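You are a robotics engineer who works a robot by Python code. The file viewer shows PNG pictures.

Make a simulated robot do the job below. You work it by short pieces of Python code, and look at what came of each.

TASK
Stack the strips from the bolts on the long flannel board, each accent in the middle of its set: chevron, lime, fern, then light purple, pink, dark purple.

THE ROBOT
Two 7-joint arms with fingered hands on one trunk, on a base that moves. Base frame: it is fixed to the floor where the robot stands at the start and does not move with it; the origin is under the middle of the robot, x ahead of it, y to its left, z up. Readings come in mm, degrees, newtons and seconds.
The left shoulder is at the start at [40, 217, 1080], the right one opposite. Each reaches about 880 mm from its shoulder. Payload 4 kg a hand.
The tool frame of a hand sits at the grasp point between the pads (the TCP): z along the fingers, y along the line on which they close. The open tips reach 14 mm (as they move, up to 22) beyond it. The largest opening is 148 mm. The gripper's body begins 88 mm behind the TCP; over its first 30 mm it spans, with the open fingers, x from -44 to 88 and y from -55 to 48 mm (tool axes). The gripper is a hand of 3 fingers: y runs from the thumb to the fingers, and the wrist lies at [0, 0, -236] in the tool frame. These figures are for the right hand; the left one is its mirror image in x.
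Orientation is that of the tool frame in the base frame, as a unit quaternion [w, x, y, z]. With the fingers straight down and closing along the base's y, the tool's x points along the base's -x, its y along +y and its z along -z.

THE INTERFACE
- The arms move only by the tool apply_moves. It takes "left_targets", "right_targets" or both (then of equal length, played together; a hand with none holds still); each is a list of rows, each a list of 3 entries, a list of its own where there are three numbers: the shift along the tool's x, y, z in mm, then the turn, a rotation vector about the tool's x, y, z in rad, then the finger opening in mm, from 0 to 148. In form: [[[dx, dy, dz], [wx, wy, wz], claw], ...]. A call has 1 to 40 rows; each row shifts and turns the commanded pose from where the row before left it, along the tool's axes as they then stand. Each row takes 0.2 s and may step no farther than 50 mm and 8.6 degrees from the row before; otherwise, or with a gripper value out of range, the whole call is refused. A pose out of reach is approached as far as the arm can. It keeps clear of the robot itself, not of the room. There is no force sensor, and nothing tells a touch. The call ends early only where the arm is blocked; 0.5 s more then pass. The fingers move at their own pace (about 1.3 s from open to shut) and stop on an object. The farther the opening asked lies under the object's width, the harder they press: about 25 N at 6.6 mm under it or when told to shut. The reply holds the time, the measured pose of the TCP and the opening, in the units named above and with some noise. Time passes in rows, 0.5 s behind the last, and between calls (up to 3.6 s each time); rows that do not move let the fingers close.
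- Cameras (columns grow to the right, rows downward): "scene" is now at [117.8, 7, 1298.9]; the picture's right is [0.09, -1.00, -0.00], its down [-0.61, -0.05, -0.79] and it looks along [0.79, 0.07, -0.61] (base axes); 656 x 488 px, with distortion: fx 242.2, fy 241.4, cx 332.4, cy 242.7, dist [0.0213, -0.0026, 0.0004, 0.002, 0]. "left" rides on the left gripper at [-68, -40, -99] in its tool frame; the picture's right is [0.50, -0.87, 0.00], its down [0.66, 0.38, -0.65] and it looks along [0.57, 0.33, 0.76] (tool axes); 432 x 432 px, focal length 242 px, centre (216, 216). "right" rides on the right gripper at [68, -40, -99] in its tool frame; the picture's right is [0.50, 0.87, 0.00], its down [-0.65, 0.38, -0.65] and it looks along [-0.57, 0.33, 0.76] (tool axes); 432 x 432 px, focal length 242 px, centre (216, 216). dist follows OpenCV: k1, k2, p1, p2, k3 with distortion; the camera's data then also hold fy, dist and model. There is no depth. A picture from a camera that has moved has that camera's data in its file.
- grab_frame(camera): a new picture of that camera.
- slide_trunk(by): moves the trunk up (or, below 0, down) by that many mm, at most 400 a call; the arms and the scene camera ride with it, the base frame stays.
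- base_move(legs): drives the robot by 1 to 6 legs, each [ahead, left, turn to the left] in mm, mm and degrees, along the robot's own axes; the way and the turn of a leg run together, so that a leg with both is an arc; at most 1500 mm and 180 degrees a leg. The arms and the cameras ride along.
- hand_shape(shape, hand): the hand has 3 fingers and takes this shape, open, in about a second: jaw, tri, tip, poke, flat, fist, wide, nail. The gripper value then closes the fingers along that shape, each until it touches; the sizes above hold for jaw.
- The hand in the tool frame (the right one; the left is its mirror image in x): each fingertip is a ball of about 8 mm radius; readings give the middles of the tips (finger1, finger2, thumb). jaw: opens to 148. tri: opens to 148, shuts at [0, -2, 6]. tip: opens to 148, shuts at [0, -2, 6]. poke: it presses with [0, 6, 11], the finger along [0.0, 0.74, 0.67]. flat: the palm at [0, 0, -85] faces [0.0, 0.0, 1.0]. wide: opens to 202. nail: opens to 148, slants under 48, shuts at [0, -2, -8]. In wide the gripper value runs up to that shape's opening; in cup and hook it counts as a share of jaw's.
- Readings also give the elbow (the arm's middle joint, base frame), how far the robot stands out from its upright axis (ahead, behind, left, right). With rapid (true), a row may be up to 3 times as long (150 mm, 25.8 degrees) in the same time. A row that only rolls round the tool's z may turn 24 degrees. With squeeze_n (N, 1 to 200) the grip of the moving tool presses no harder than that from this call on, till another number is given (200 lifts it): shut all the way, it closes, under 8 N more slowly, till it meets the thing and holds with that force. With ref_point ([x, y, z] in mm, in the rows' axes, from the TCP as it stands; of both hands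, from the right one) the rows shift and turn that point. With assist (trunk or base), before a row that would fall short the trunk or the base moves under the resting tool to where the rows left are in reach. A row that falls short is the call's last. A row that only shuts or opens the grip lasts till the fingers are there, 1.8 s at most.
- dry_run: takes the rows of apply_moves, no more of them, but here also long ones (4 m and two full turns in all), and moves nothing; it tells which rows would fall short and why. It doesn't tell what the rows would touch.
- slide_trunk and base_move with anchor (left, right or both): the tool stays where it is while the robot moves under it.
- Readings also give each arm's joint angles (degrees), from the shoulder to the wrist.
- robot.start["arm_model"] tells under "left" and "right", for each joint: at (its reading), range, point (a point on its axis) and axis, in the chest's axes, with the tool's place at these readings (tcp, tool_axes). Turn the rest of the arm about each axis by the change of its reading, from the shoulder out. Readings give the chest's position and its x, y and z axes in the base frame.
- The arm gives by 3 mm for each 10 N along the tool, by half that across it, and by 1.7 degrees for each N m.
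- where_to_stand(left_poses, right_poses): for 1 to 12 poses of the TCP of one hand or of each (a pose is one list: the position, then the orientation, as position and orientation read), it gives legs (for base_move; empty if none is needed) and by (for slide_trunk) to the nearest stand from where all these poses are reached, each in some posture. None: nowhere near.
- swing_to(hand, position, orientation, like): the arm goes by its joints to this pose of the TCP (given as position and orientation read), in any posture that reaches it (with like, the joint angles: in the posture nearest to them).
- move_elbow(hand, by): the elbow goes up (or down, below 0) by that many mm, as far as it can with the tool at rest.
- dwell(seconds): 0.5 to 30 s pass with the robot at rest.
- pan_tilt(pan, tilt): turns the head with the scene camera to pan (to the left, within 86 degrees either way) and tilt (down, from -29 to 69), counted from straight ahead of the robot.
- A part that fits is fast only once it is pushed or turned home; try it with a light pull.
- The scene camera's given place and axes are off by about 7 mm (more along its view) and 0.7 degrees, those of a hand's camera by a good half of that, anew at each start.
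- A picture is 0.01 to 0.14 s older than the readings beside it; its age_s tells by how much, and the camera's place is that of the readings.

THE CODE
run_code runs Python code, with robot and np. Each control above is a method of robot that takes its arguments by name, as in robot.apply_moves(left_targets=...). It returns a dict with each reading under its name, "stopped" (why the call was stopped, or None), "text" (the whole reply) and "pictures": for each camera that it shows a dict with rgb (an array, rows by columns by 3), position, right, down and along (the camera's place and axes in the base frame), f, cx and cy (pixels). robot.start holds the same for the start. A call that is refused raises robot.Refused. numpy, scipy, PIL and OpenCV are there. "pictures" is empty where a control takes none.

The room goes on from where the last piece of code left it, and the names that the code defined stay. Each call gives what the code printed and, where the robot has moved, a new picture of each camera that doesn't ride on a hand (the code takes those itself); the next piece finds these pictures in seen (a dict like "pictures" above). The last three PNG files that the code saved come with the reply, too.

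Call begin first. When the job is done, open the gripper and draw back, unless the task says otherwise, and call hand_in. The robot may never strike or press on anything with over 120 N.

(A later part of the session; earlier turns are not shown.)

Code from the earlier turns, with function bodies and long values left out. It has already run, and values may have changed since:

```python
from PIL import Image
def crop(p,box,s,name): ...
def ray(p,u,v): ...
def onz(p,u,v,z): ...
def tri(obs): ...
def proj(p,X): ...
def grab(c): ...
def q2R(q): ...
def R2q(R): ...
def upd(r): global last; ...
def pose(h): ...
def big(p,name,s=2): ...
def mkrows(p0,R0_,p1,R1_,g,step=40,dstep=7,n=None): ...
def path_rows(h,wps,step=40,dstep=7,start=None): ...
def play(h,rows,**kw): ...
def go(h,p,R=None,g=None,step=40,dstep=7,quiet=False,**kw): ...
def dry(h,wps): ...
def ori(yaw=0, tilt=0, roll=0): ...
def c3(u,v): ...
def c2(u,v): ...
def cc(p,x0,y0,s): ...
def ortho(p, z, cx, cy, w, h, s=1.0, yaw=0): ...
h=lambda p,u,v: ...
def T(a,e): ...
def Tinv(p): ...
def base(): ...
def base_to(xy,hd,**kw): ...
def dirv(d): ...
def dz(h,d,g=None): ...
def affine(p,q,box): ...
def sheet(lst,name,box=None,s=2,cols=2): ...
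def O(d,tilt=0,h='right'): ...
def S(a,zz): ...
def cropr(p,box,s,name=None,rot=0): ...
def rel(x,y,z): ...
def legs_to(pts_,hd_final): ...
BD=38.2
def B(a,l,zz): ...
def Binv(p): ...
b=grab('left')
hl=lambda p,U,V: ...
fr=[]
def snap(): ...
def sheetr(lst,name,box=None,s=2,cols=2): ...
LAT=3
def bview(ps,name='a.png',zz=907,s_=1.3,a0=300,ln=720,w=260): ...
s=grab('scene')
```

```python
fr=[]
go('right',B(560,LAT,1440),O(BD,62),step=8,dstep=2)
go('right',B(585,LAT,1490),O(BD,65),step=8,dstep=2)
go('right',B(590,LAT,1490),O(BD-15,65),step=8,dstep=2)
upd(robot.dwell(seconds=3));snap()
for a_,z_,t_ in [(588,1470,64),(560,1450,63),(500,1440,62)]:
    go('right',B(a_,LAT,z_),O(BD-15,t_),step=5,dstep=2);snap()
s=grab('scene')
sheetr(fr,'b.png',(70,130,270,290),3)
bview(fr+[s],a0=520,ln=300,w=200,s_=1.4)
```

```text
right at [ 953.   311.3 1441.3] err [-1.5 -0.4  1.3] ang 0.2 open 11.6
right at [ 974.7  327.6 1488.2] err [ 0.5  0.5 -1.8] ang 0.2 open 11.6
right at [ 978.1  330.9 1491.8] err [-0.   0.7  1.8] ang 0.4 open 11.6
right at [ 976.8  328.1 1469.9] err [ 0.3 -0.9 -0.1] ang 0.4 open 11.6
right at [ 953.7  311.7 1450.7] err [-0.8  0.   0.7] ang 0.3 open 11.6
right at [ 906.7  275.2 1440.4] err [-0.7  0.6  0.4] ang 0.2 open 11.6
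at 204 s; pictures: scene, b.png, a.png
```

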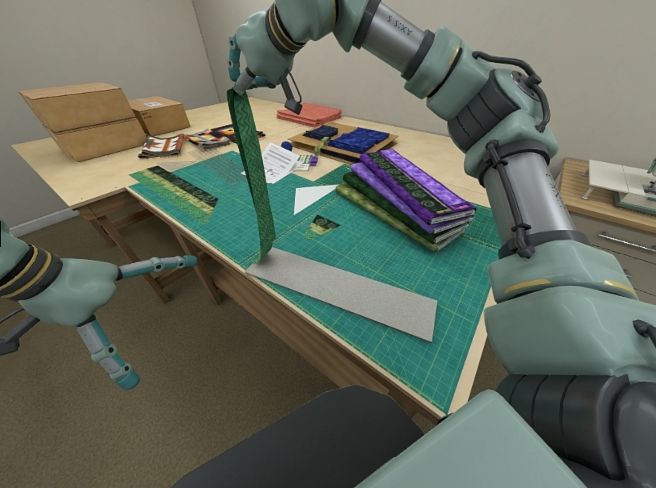

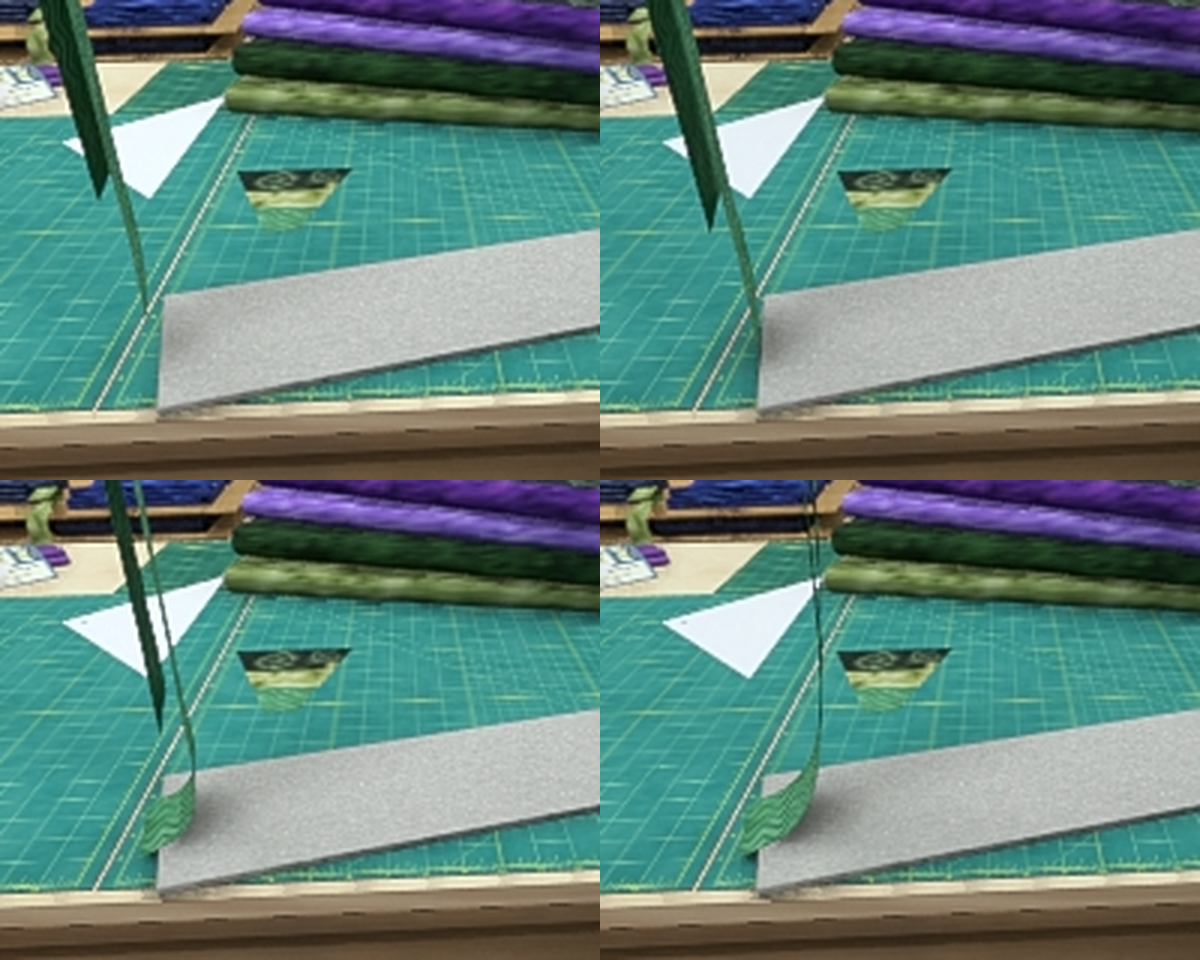

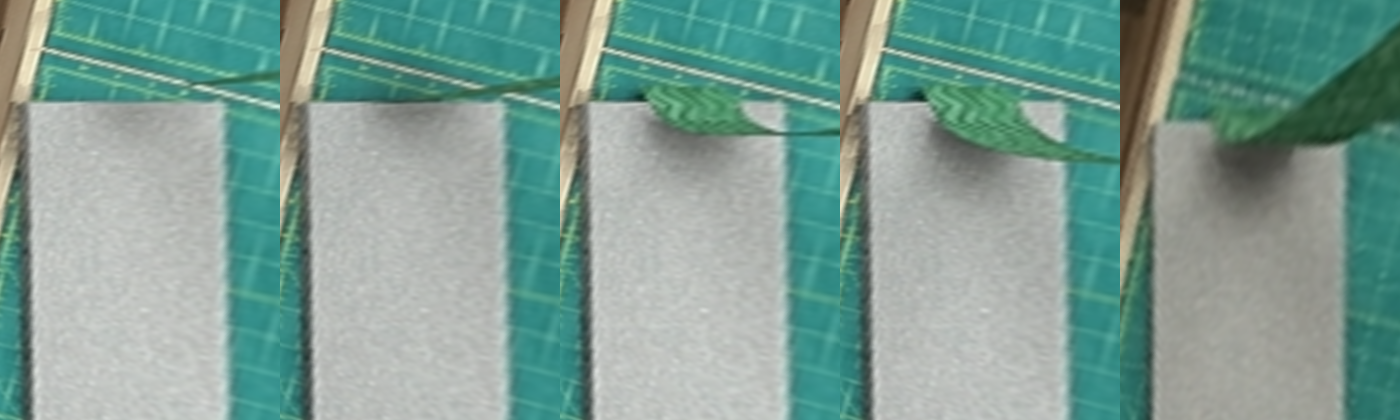

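```python
fr=[]
for a_,z_,t_ in [(470,1438,62),(445,1435,62),(420,1432,62)]:
    go('right',B(a_,LAT,z_),O(BD-15,t_),step=5,dstep=2);snap()
s=grab('scene')
sheetr(fr,'b.png',(70,130,270,290),3)
bview(fr+[s],a0=520,ln=300,w=200,s_=1.4)
```

```text
right at [ 885.7  255.8 1437.6] err [ 1.9 -0.2 -0.4] ang 0.2 open 11.6
right at [ 864.4  240.1 1433.1] err [ 0.2 -0.4 -1.9] ang 0.3 open 11.6
right at [ 844.3  224.2 1435. ] err [-0.2 -0.9  3. ] ang 0.4 open 11.6
at 213 s; pictures: scene, b.png, a.png
```

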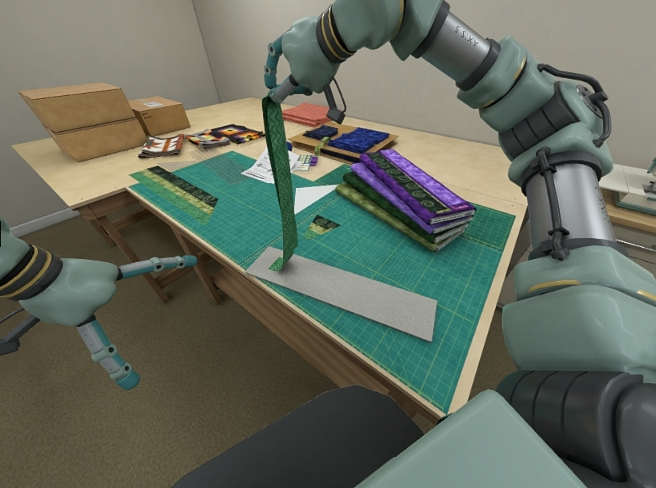

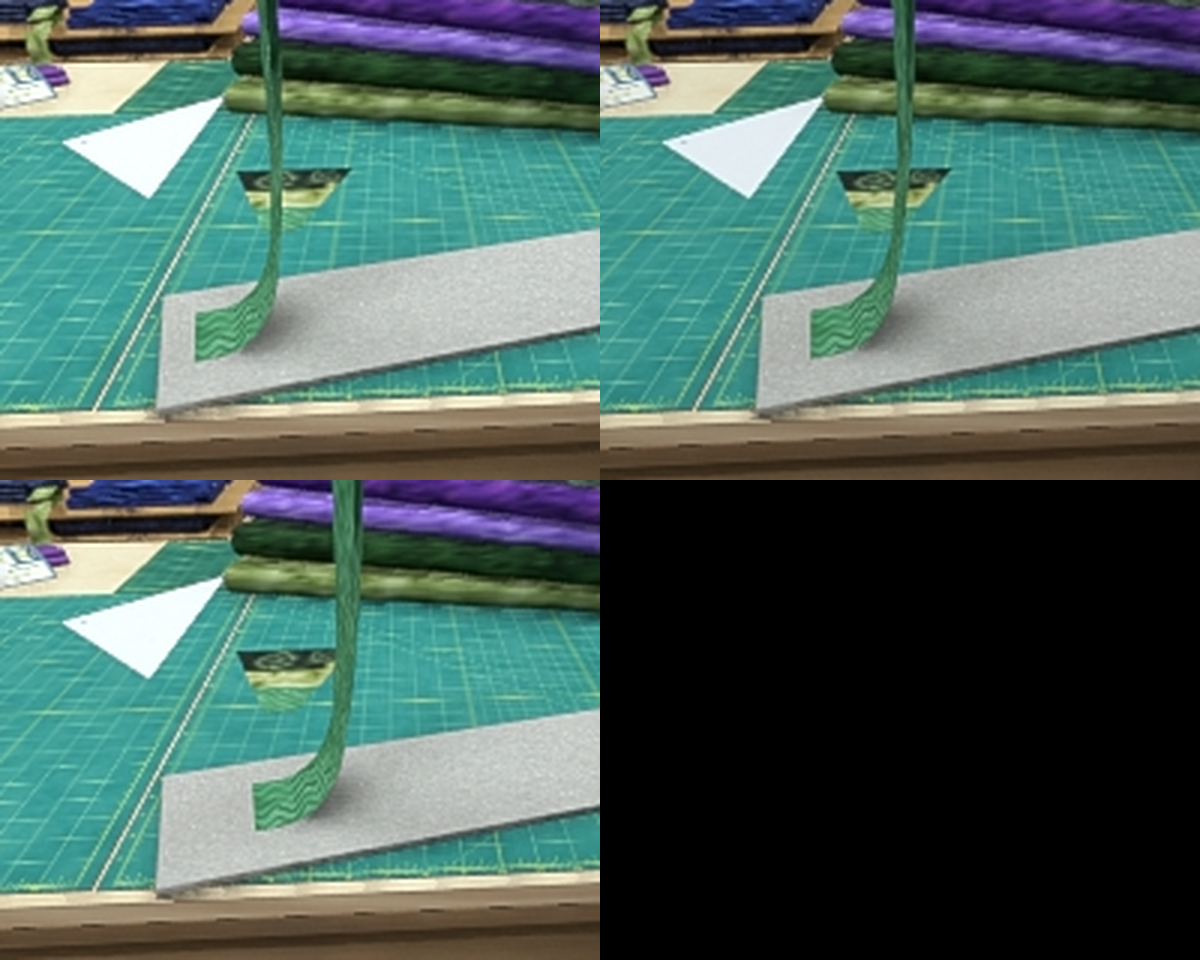

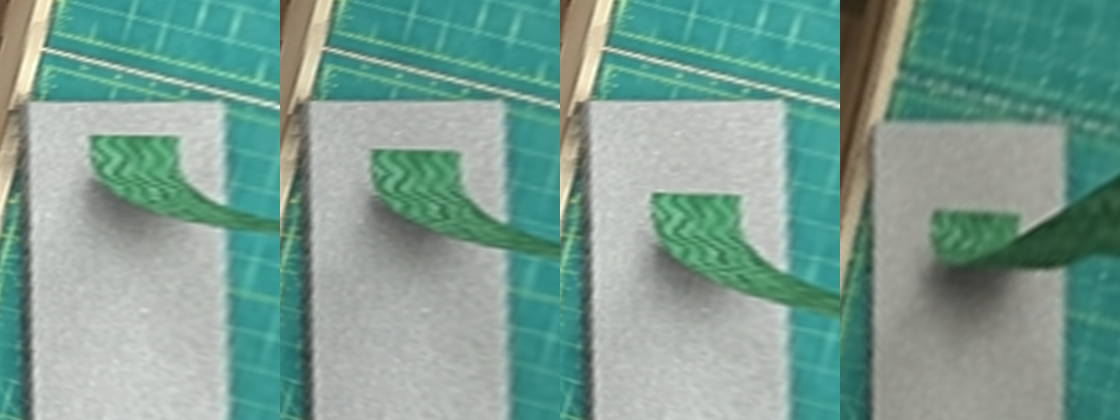

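```python
fr=[];LAT=8
go('right',B(520,LAT,1490),O(BD-15,64),step=8,dstep=2)
go('right',B(562,LAT,1490),O(BD-15,64),step=6,dstep=2)
upd(robot.dwell(seconds=3))
for a_,z_,t_ in [(560,1470,64),(535,1450,63),(480,1438,62),(455,1435,62)]:
    go('right',B(a_,LAT,z_),O(BD-15,t_),step=5,dstep=2);snap()
s=grab('scene')
bview(fr+[s],a0=520,ln=300,w=200,s_=1.4)
```

```text
right at [ 920.5  293.1 1488.8] err [ 0.5  2.2 -1.2] ang 0.4 open 11.4
right at [ 952.5  316.3 1489.9] err [-0.5 -0.5 -0.1] ang 0.3 open 11.4
right at [ 952.1  315.  1469.7] err [ 0.7 -0.6 -0.3] ang 0.5 open 11.3
right at [ 930.8  300.9 1448.8] err [-1.   0.8 -1.2] ang 0.2 open 11.3
right at [ 888.   267.  1439.5] err [-0.6  0.9  1.5] ang 0.6 open 11.5
right at [ 868.   248.9 1435.2] err [-0.9 -1.8  0.2] ang 0.5 open 11.5
at 234 s; pictures: scene, a.png
```

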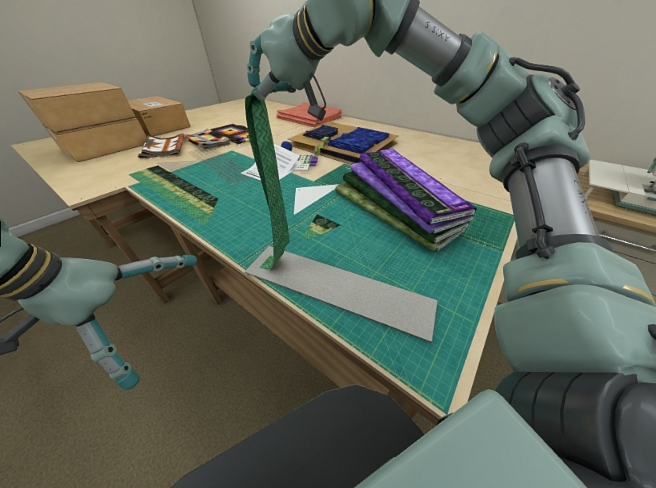

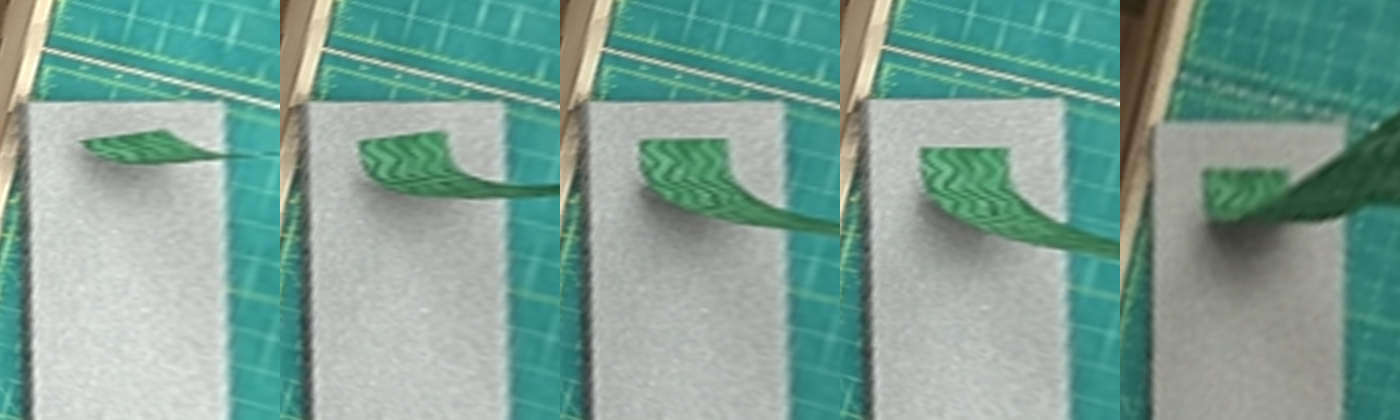

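```python
fr=[]
go('right',B(480,LAT,1415),O(BD-13,62),step=5,dstep=2)
go('right',B(556,LAT,1398),O(BD-8,62),step=5,dstep=2)
upd(robot.dwell(seconds=3));snap()
for a_,z_,t_ in [(554,1380,61),(535,1358,60),(490,1345,58)]:
    go('right',B(a_,LAT,z_),O(BD-8,t_),step=5,dstep=2);snap()
s=grab('scene')
sheetr(fr,'b.png',(70,130,270,290),3)
bview(fr+[s],a0=520,ln=300,w=200,s_=1.4)
```

```text
right at [ 890.4  265.8 1415.1] err [ 1.8 -0.3  0.1] ang 0.3 open 11.4
right at [ 947.   315.8 1398.7] err [-1.3  2.7  0.7] ang 0.4 open 11.4
right at [ 947.2  310.9 1378.7] err [ 0.5 -1.  -1.3] ang 0.6 open 11.4
right at [ 931.7  299.9 1358.3] err [-0.1 -0.2  0.3] ang 0.4 open 10.9
right at [ 896.7  273.  1345. ] err [0.3 0.7 0. ] ang 0.4 open 10.9
at 252 s; pictures: scene, b.png, a.png
```

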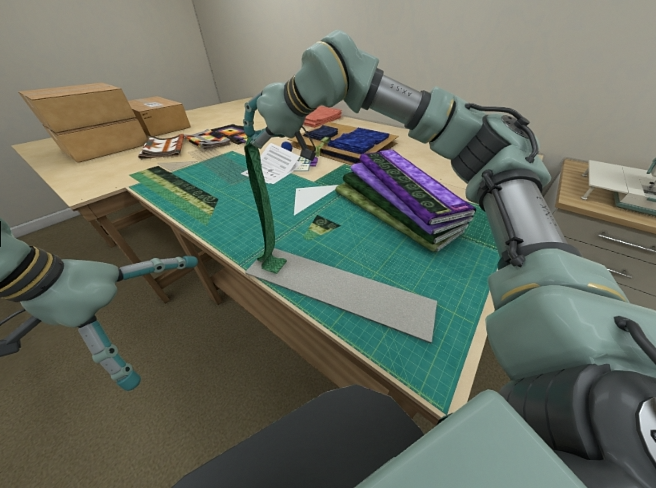

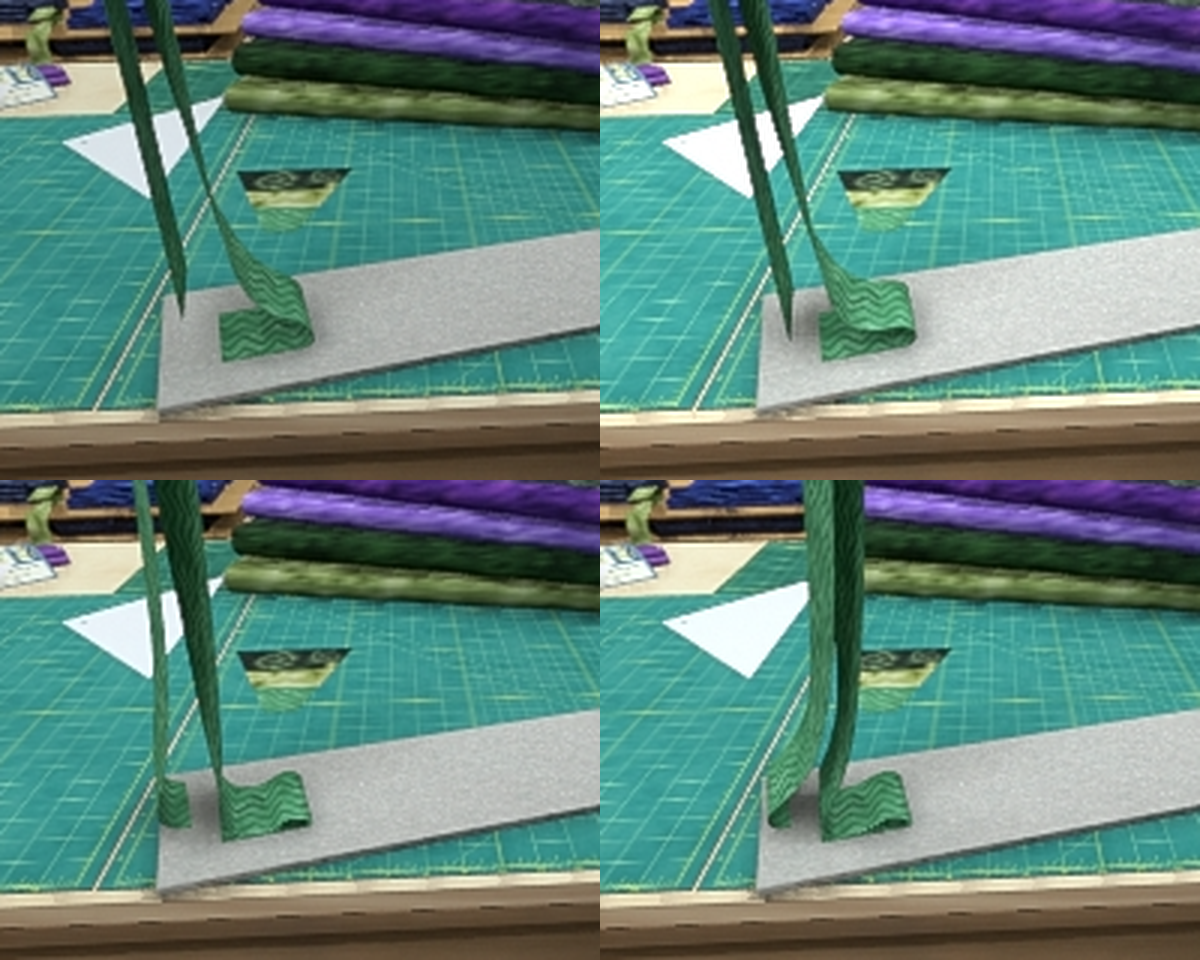

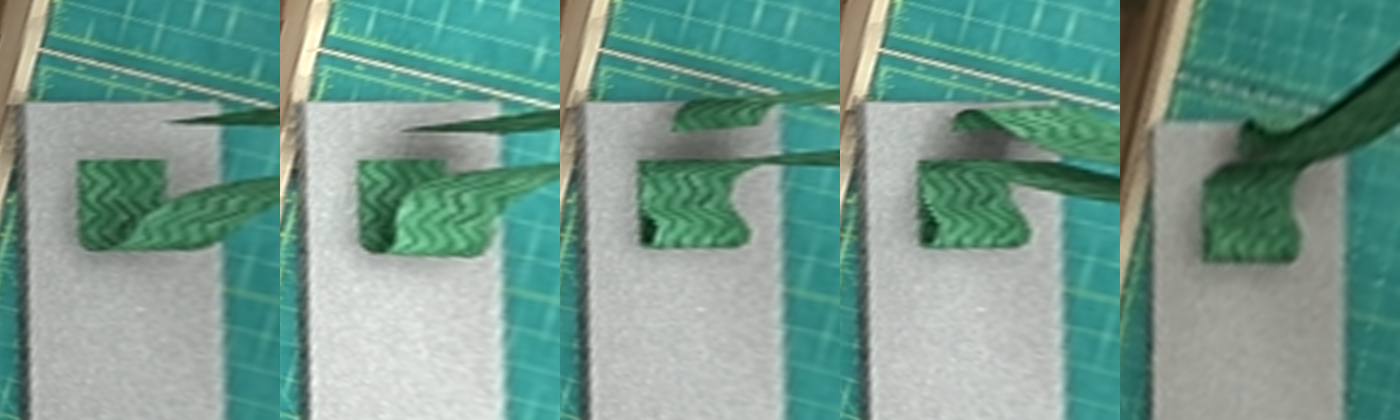

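```python
fr=[]
go('right',B(500,LAT,1400),O(BD-8,60),step=6,dstep=2)
go('right',B(490,LAT,1436),O(BD-10,62),step=5,dstep=2);snap()
go('right',B(490,LAT+8,1405),O(BD-8,62),step=5,dstep=2)
go('right',B(515,LAT+18,1388),O(BD-8,61),step=4,dstep=2)
upd(robot.dwell(seconds=3));snap()
go('right',B(515,LAT+18,1376),O(BD-8,61),step=4,dstep=2);snap()
s=grab('scene')
sheetr(fr,'b.png',(70,130,270,290),3)
bview(fr+[s],a0=520,ln=300,w=200,s_=1.4)
```

```text
right at [ 903.6  278.6 1400.2] err [-0.7  0.1  0.2] ang 0.4 open 10.9
right at [ 897.4  271.7 1436.8] err [ 1.  -0.6  0.8] ang 0.1 open 10.9
right at [ 890.9  278.  1404.2] err [-0.6 -0.6 -0.8] ang 0.4 open 10.8
right at [ 904.5  302.7 1389. ] err [-0.4  0.8  1. ] ang 0.4 open 10.4
right at [ 905.   300.9 1374.3] err [ 0.1 -1.  -1.7] ang 0.5 open 10.3
at 268 s; pictures: scene, b.png, a.png
```

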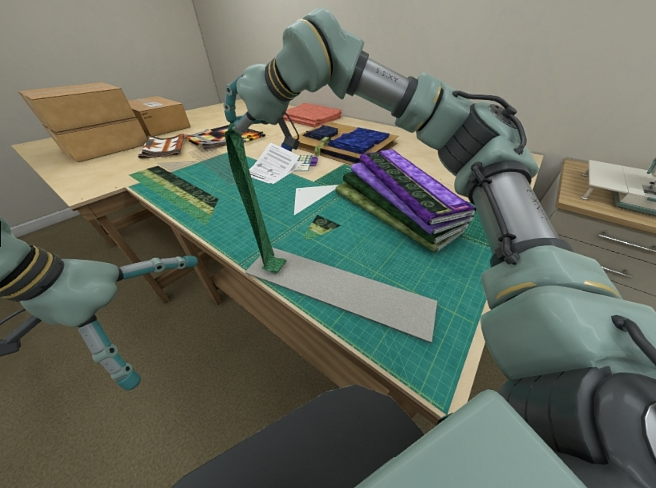

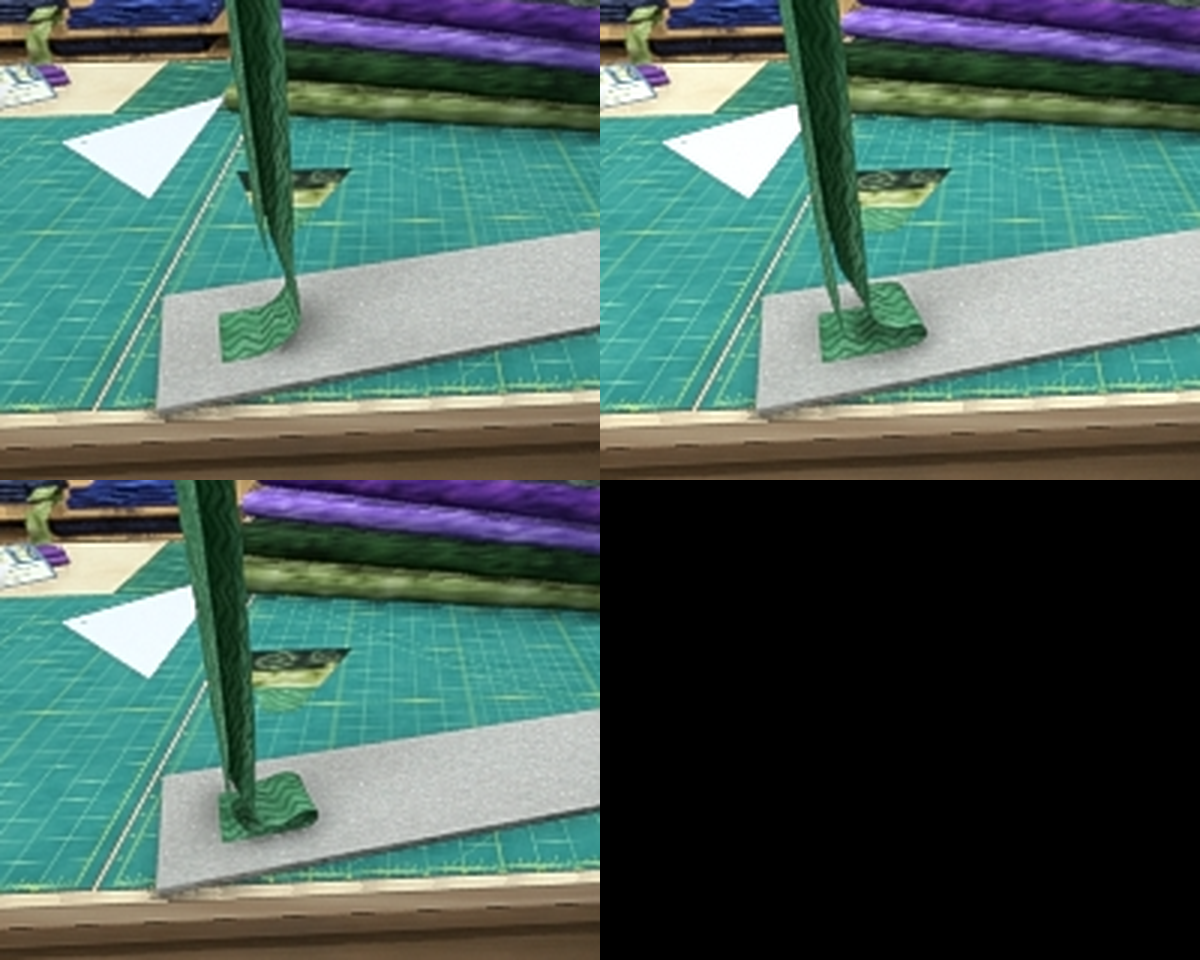

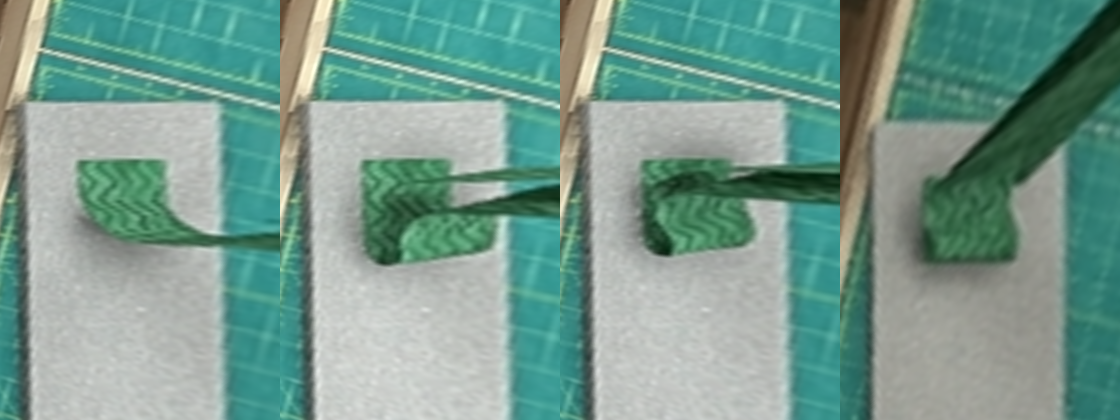

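```python
fr=[]
go('right',B(490,LAT+5,1410),O(BD-10,61),step=5,dstep=2)
go('right',B(470,LAT,1436),O(BD-12,62),step=5,dstep=2);snap()
def cat(L,Ltot,mu):
    s_=Ltot-L;c=max(mu*L,1e-3)
    return L+c*np.arcsinh(s_/c),np.sqrt(s_*s_+c*c)-c
for L in [20,40,70,100,150,200,300,400,480,540]: print(L,np.array(cat(L,570,0.7)))
F=557
def laywps(Ls,F,Ltot,mu,z0,lat0,lat1,dy0,t0=62,t1=0):
    w=[]
    for L in Ls:
        x,hh=cat(L,Ltot,mu);f=min(1,x/Ltot)
        w.append((B(F-x,lat0+(lat1-lat0)*f,z0+hh),O(BD+dy0*(1-f),t1+(t0-t1)*min(1,hh/500))))
    return w
for Ls in [[30,45,60],[80,100],[125,150]]:
    r=play('right',path_rows('right',laywps(Ls,F,570,0.7,908,LAT,2,-12),step=6,dstep=2));print(Binv(r['right_position']),r['right_opening']);snap()
s=grab('scene')
sheetr(fr,'b.png',(70,110,330,290),2.4)
bview(fr+[s],a0=470,ln=400,w=200,s_=1.4)
```

```text
right at [ 894.4  278.  1411. ] err [1.1 1.8 1. ] ang 0.2 open 10.4
right at [ 880.6  258.9 1435.3] err [-0.1 -1.  -0.7] ang 0.2 open 10.3
20 [ 81.1 536.2]
40 [141.8 502.7]
70 [217.9 453.4]
100 [282.2 405.2]
150 [369.9 327.9]
200 [437.9 255.6]
300 [524.6 132.1]
400 [561.   47.6]
480 [569.   11.8]
540 [570.    1.2]
[ 363.     7.8 1377.7] 9.8
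[ 274.7    2.6 1311.4] 9.8
[ 186.8    5.  1236.3] 9.6
at 290 s; pictures: scene, b.png, a.png
```

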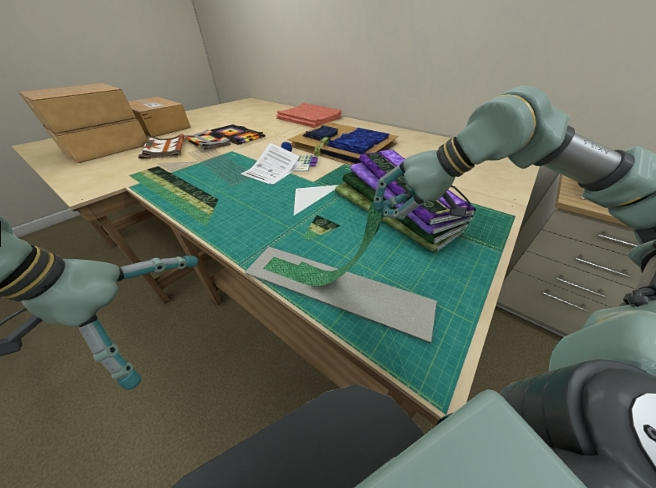

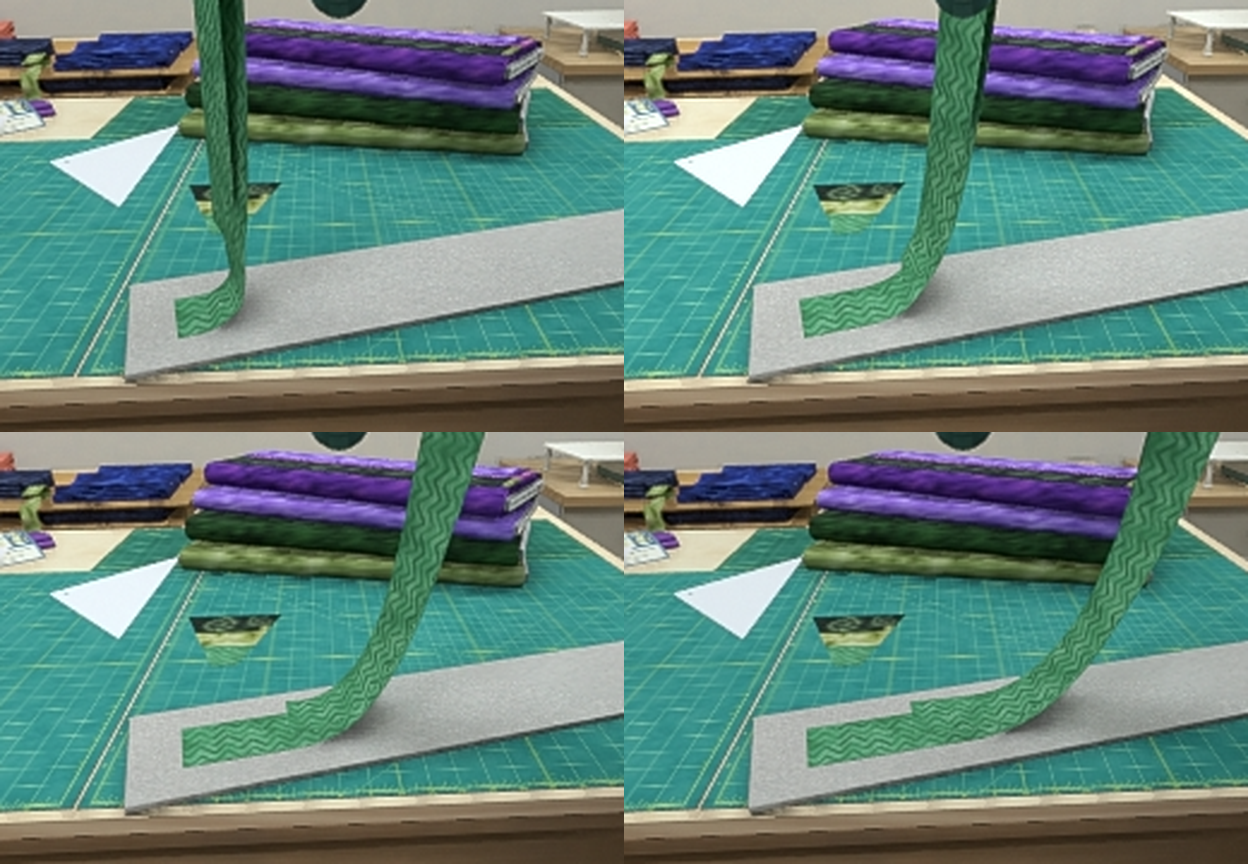

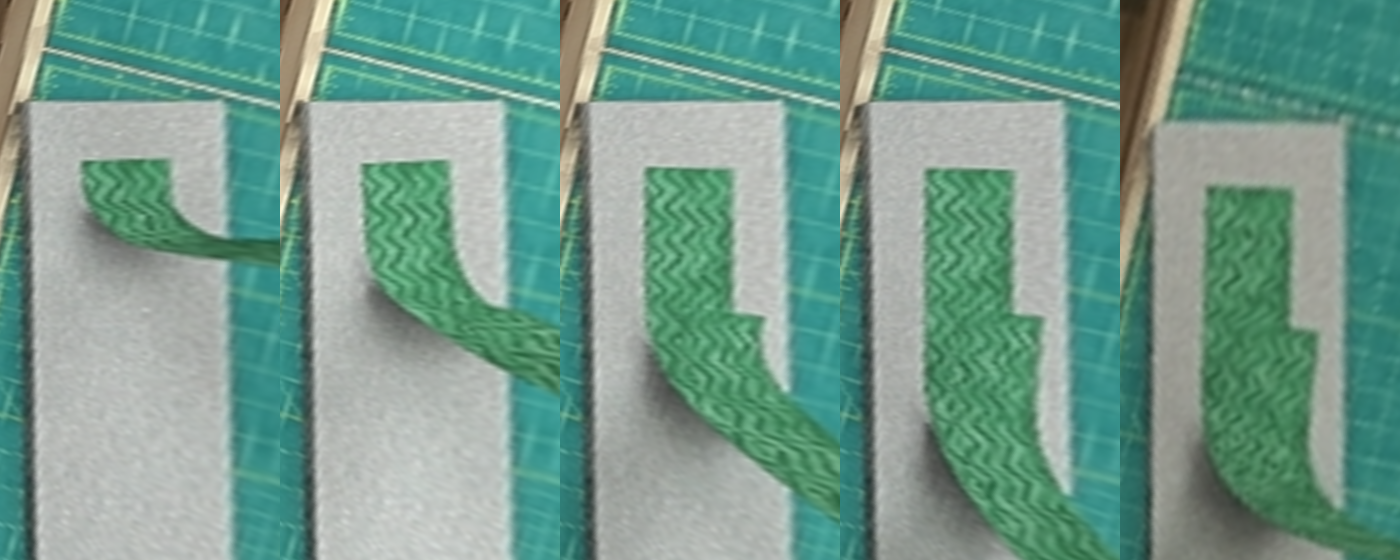

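```python
fr=[];F=551
w=laywps([200,250,300,350,400,440],F,562,0.5,912,LAT,2,-12)+[(B(F-558,2,932),O(BD,0))]
for x in w: print(Binv(x[0]))
dry('right',w)
r=play('right',path_rows('right',w,step=8,dstep=2));print(Binv(r['right_position']),r['right_opening']);snap()
s=grab('scene');p=grab('right')
cropr(fr[-1],(30,100,380,290),3,'b.png',180);big(p,'c.png')
bview(fr+[s,p])
```

```text
[ 151.2    3.7 1187.6]
[  95.3    3.1 1123.1]
[  52.4    2.7 1063.9]
[  21.9    2.4 1011.9]
[  2.9   2.1 969.4]
[ -5.5   2.1 943.6]
[ -7.   2. 932.]
every row is in reach
right fingertips at the last pose, as now bent (base frame): [[504.0, -48.0, 932.0], [507.0, -33.0, 932.0], [512.0, -48.0, 930.0]]
[ -6.5  -1.6 932.6] 9.4
at 305 s; pictures: scene, b.png, c.png, a.png
```

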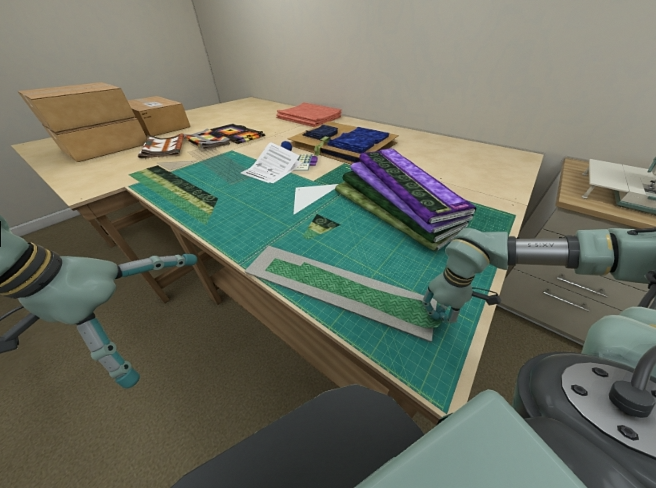

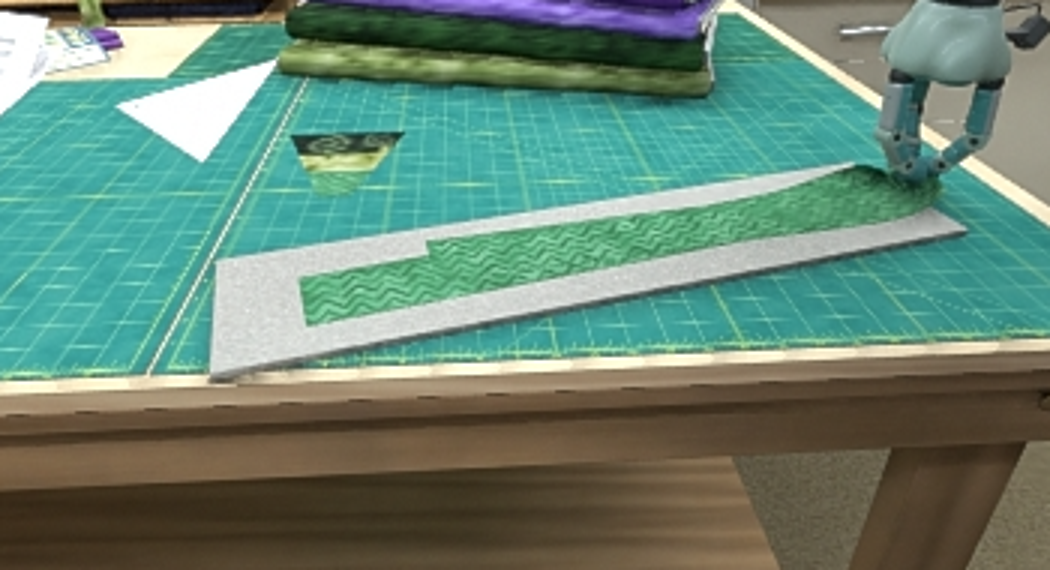

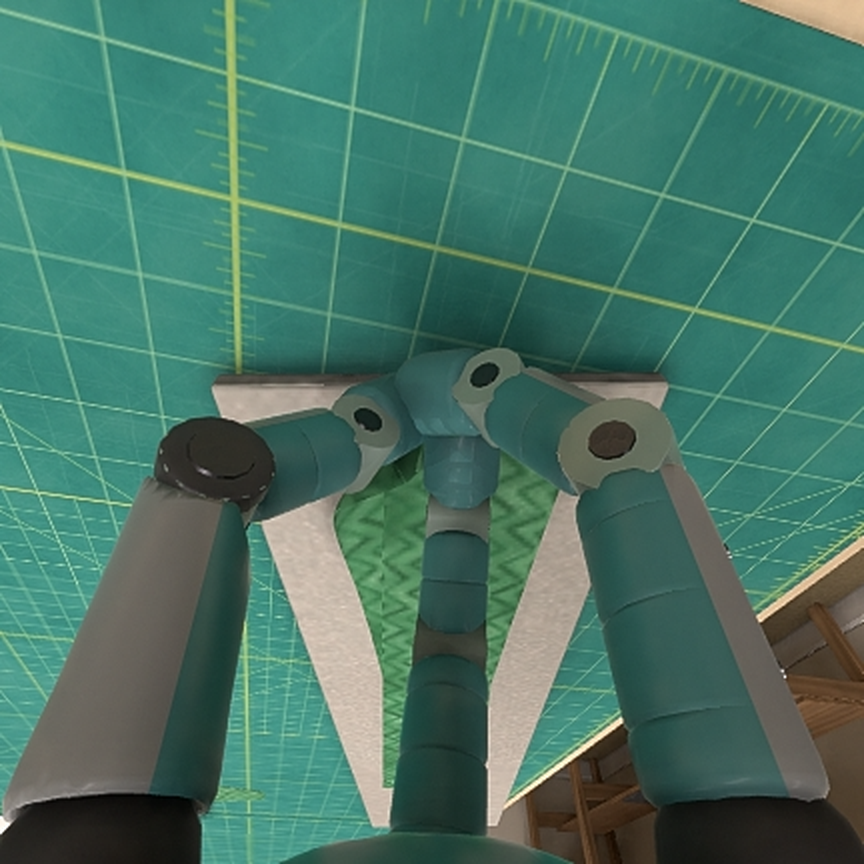

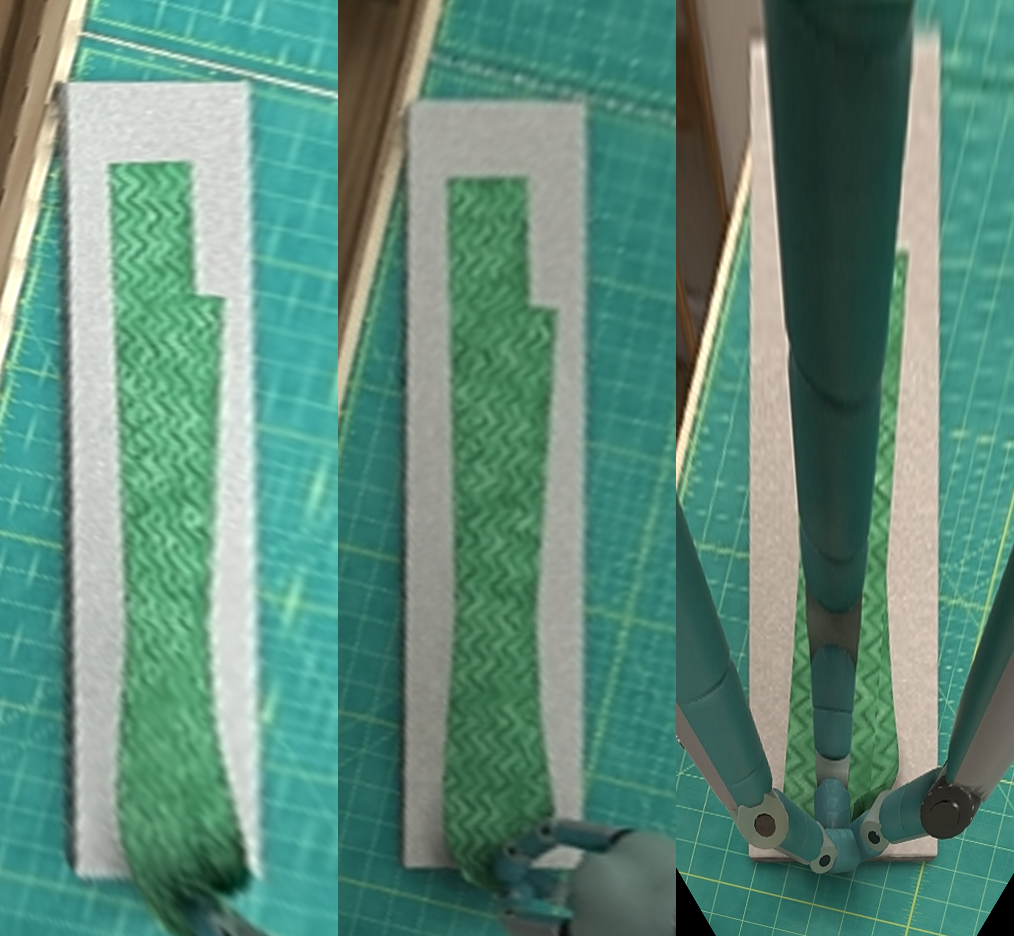

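```python
go('right',B(-3,0,924),O(BD,0),step=4)
r=play('right',[[[0,0,0],[0,0,0],40]]);print(r['right_opening'],r['right_fingertips']);a=grab('right')
r=play('right',[[[0,0,0],[0,0,0],70]])
go('right',B(-3,0,990),O(BD,0),step=10)
b=grab('right');l=grab('left');s=grab('scene')
sheet([a,b],'b.png',(60,100,380,420),2)
bview([l,s,b])
```

```text
right at [512.2 -37.4 924.6] err [-1.7  1.5  0.6] ang 0.4 open 9.4
42.3 [[25.3, 13.8, 5.5], [-25.2, 12.8, 5.0], [-0.4, -28.5, 6.0]]
right at [515.  -40.4 988.6] err [ 1.1 -1.5 -1.4] ang 0.5 open 70.1
at 314 s; pictures: scene, b.png, a.png
```

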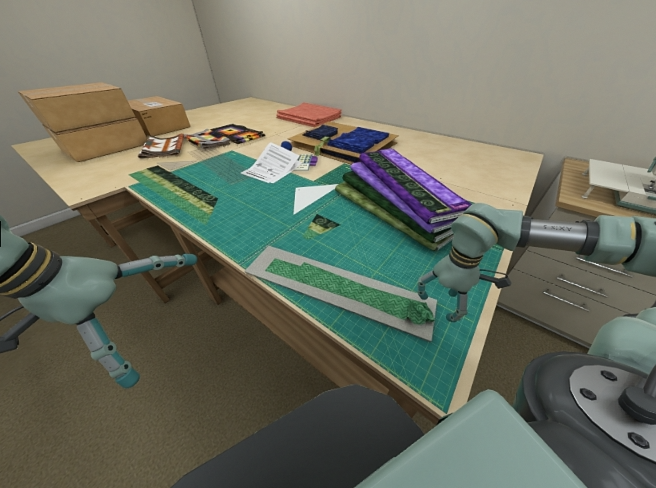

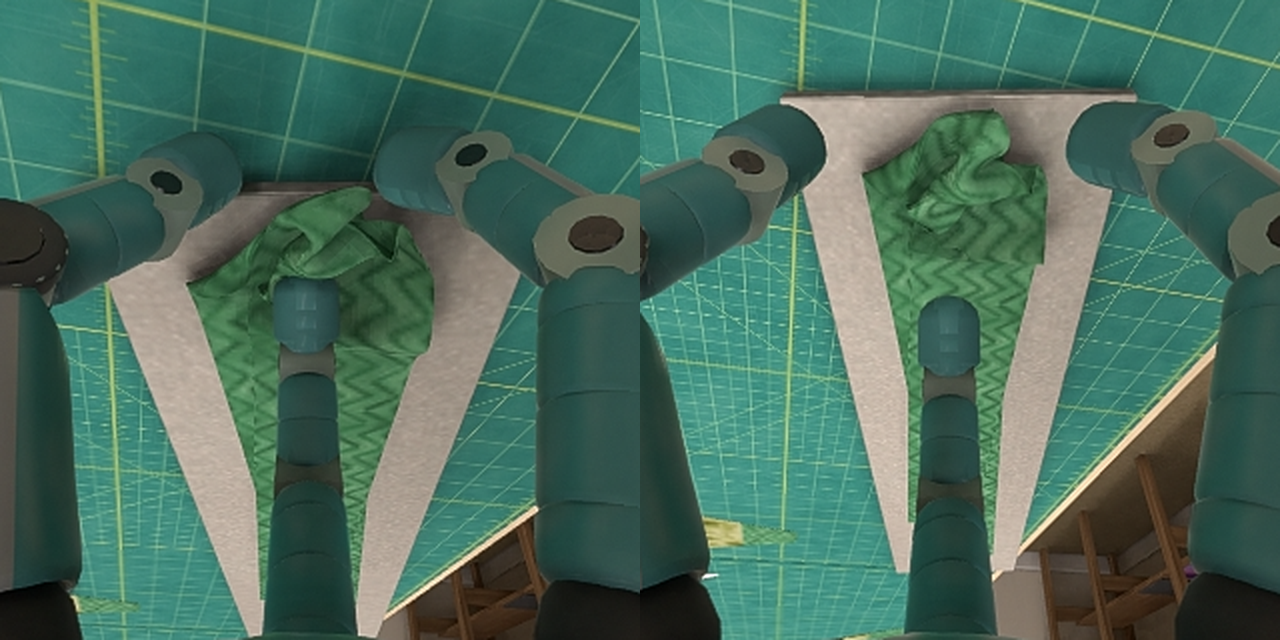

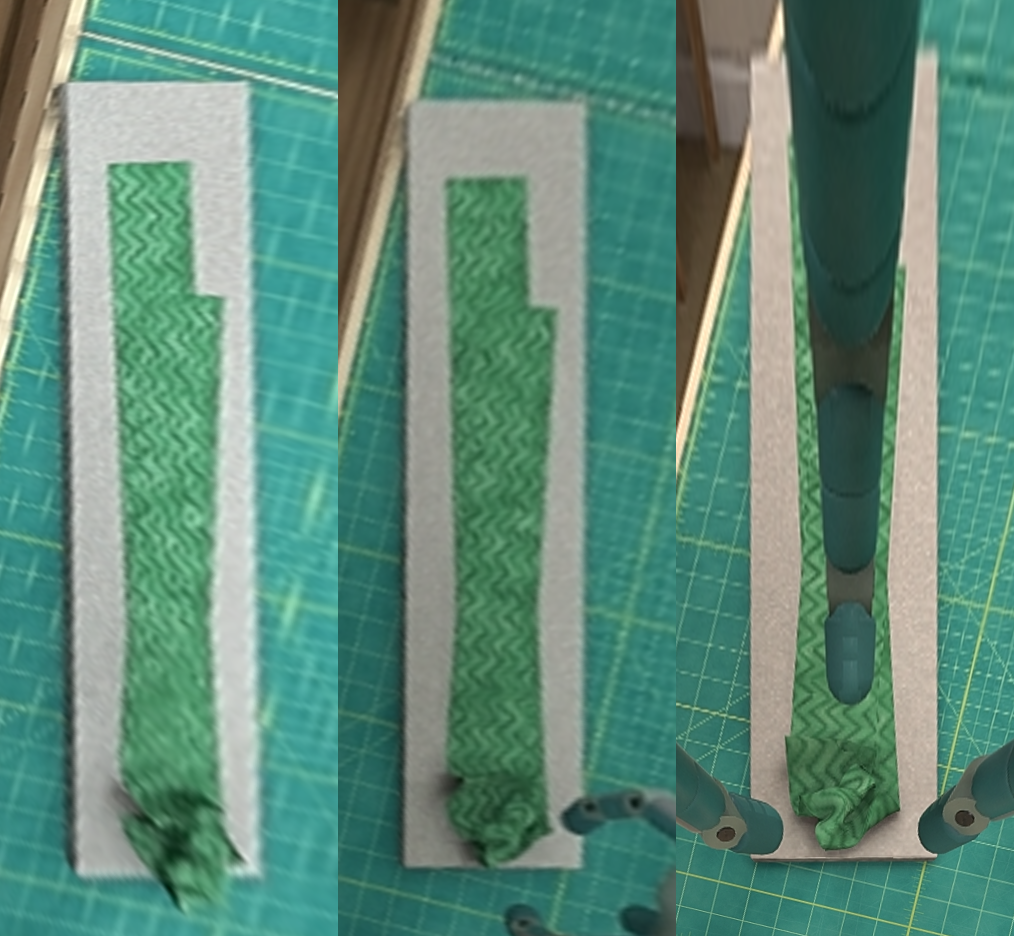

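```python
r=play('right',[[[0,0,0],[0,0,0],148]])
go('right',B(10,0,960),O(BD,-10),step=10)
a=grab('right')
go('right',B(10,0,1000),O(BD,0),step=10)
dry('right',[(B(35,10,1000),O(BD-70,10)),(B(35,10,955),O(BD-70,10))])
go('right',B(35,10,1000),O(BD-70,10));go('right',B(35,10,955),O(BD-70,10),step=10)
b=grab('right')
cropr(a,(110,130,330,350),4,'a.png',180);cropr(b,(110,90,330,310),4,'b.png',180)
```

```text
right at [524.  -30.9 961.3] err [-0.2 -0.1  1.3] ang 0.1 open 147.5
right at [523.  -30.2 999.2] err [-1.2  0.6 -0.8] ang 0.3 open 147.5
every row is in reach
right fingertips at the last pose, as now bent (base frame): [[543.0, 74.0, 943.0], [608.0, -50.0, 964.0], [468.0, -47.0, 942.0]]
right at [538.8  -8.7 999.4] err [ 1.2 -1.2 -0.6] ang 0.2 open 147.5
right at [537.1  -5.8 956.3] err [-0.5  1.7  1.3] ang 0.3 open 147.5
at 322 s; pictures: scene, a.png, b.png
```

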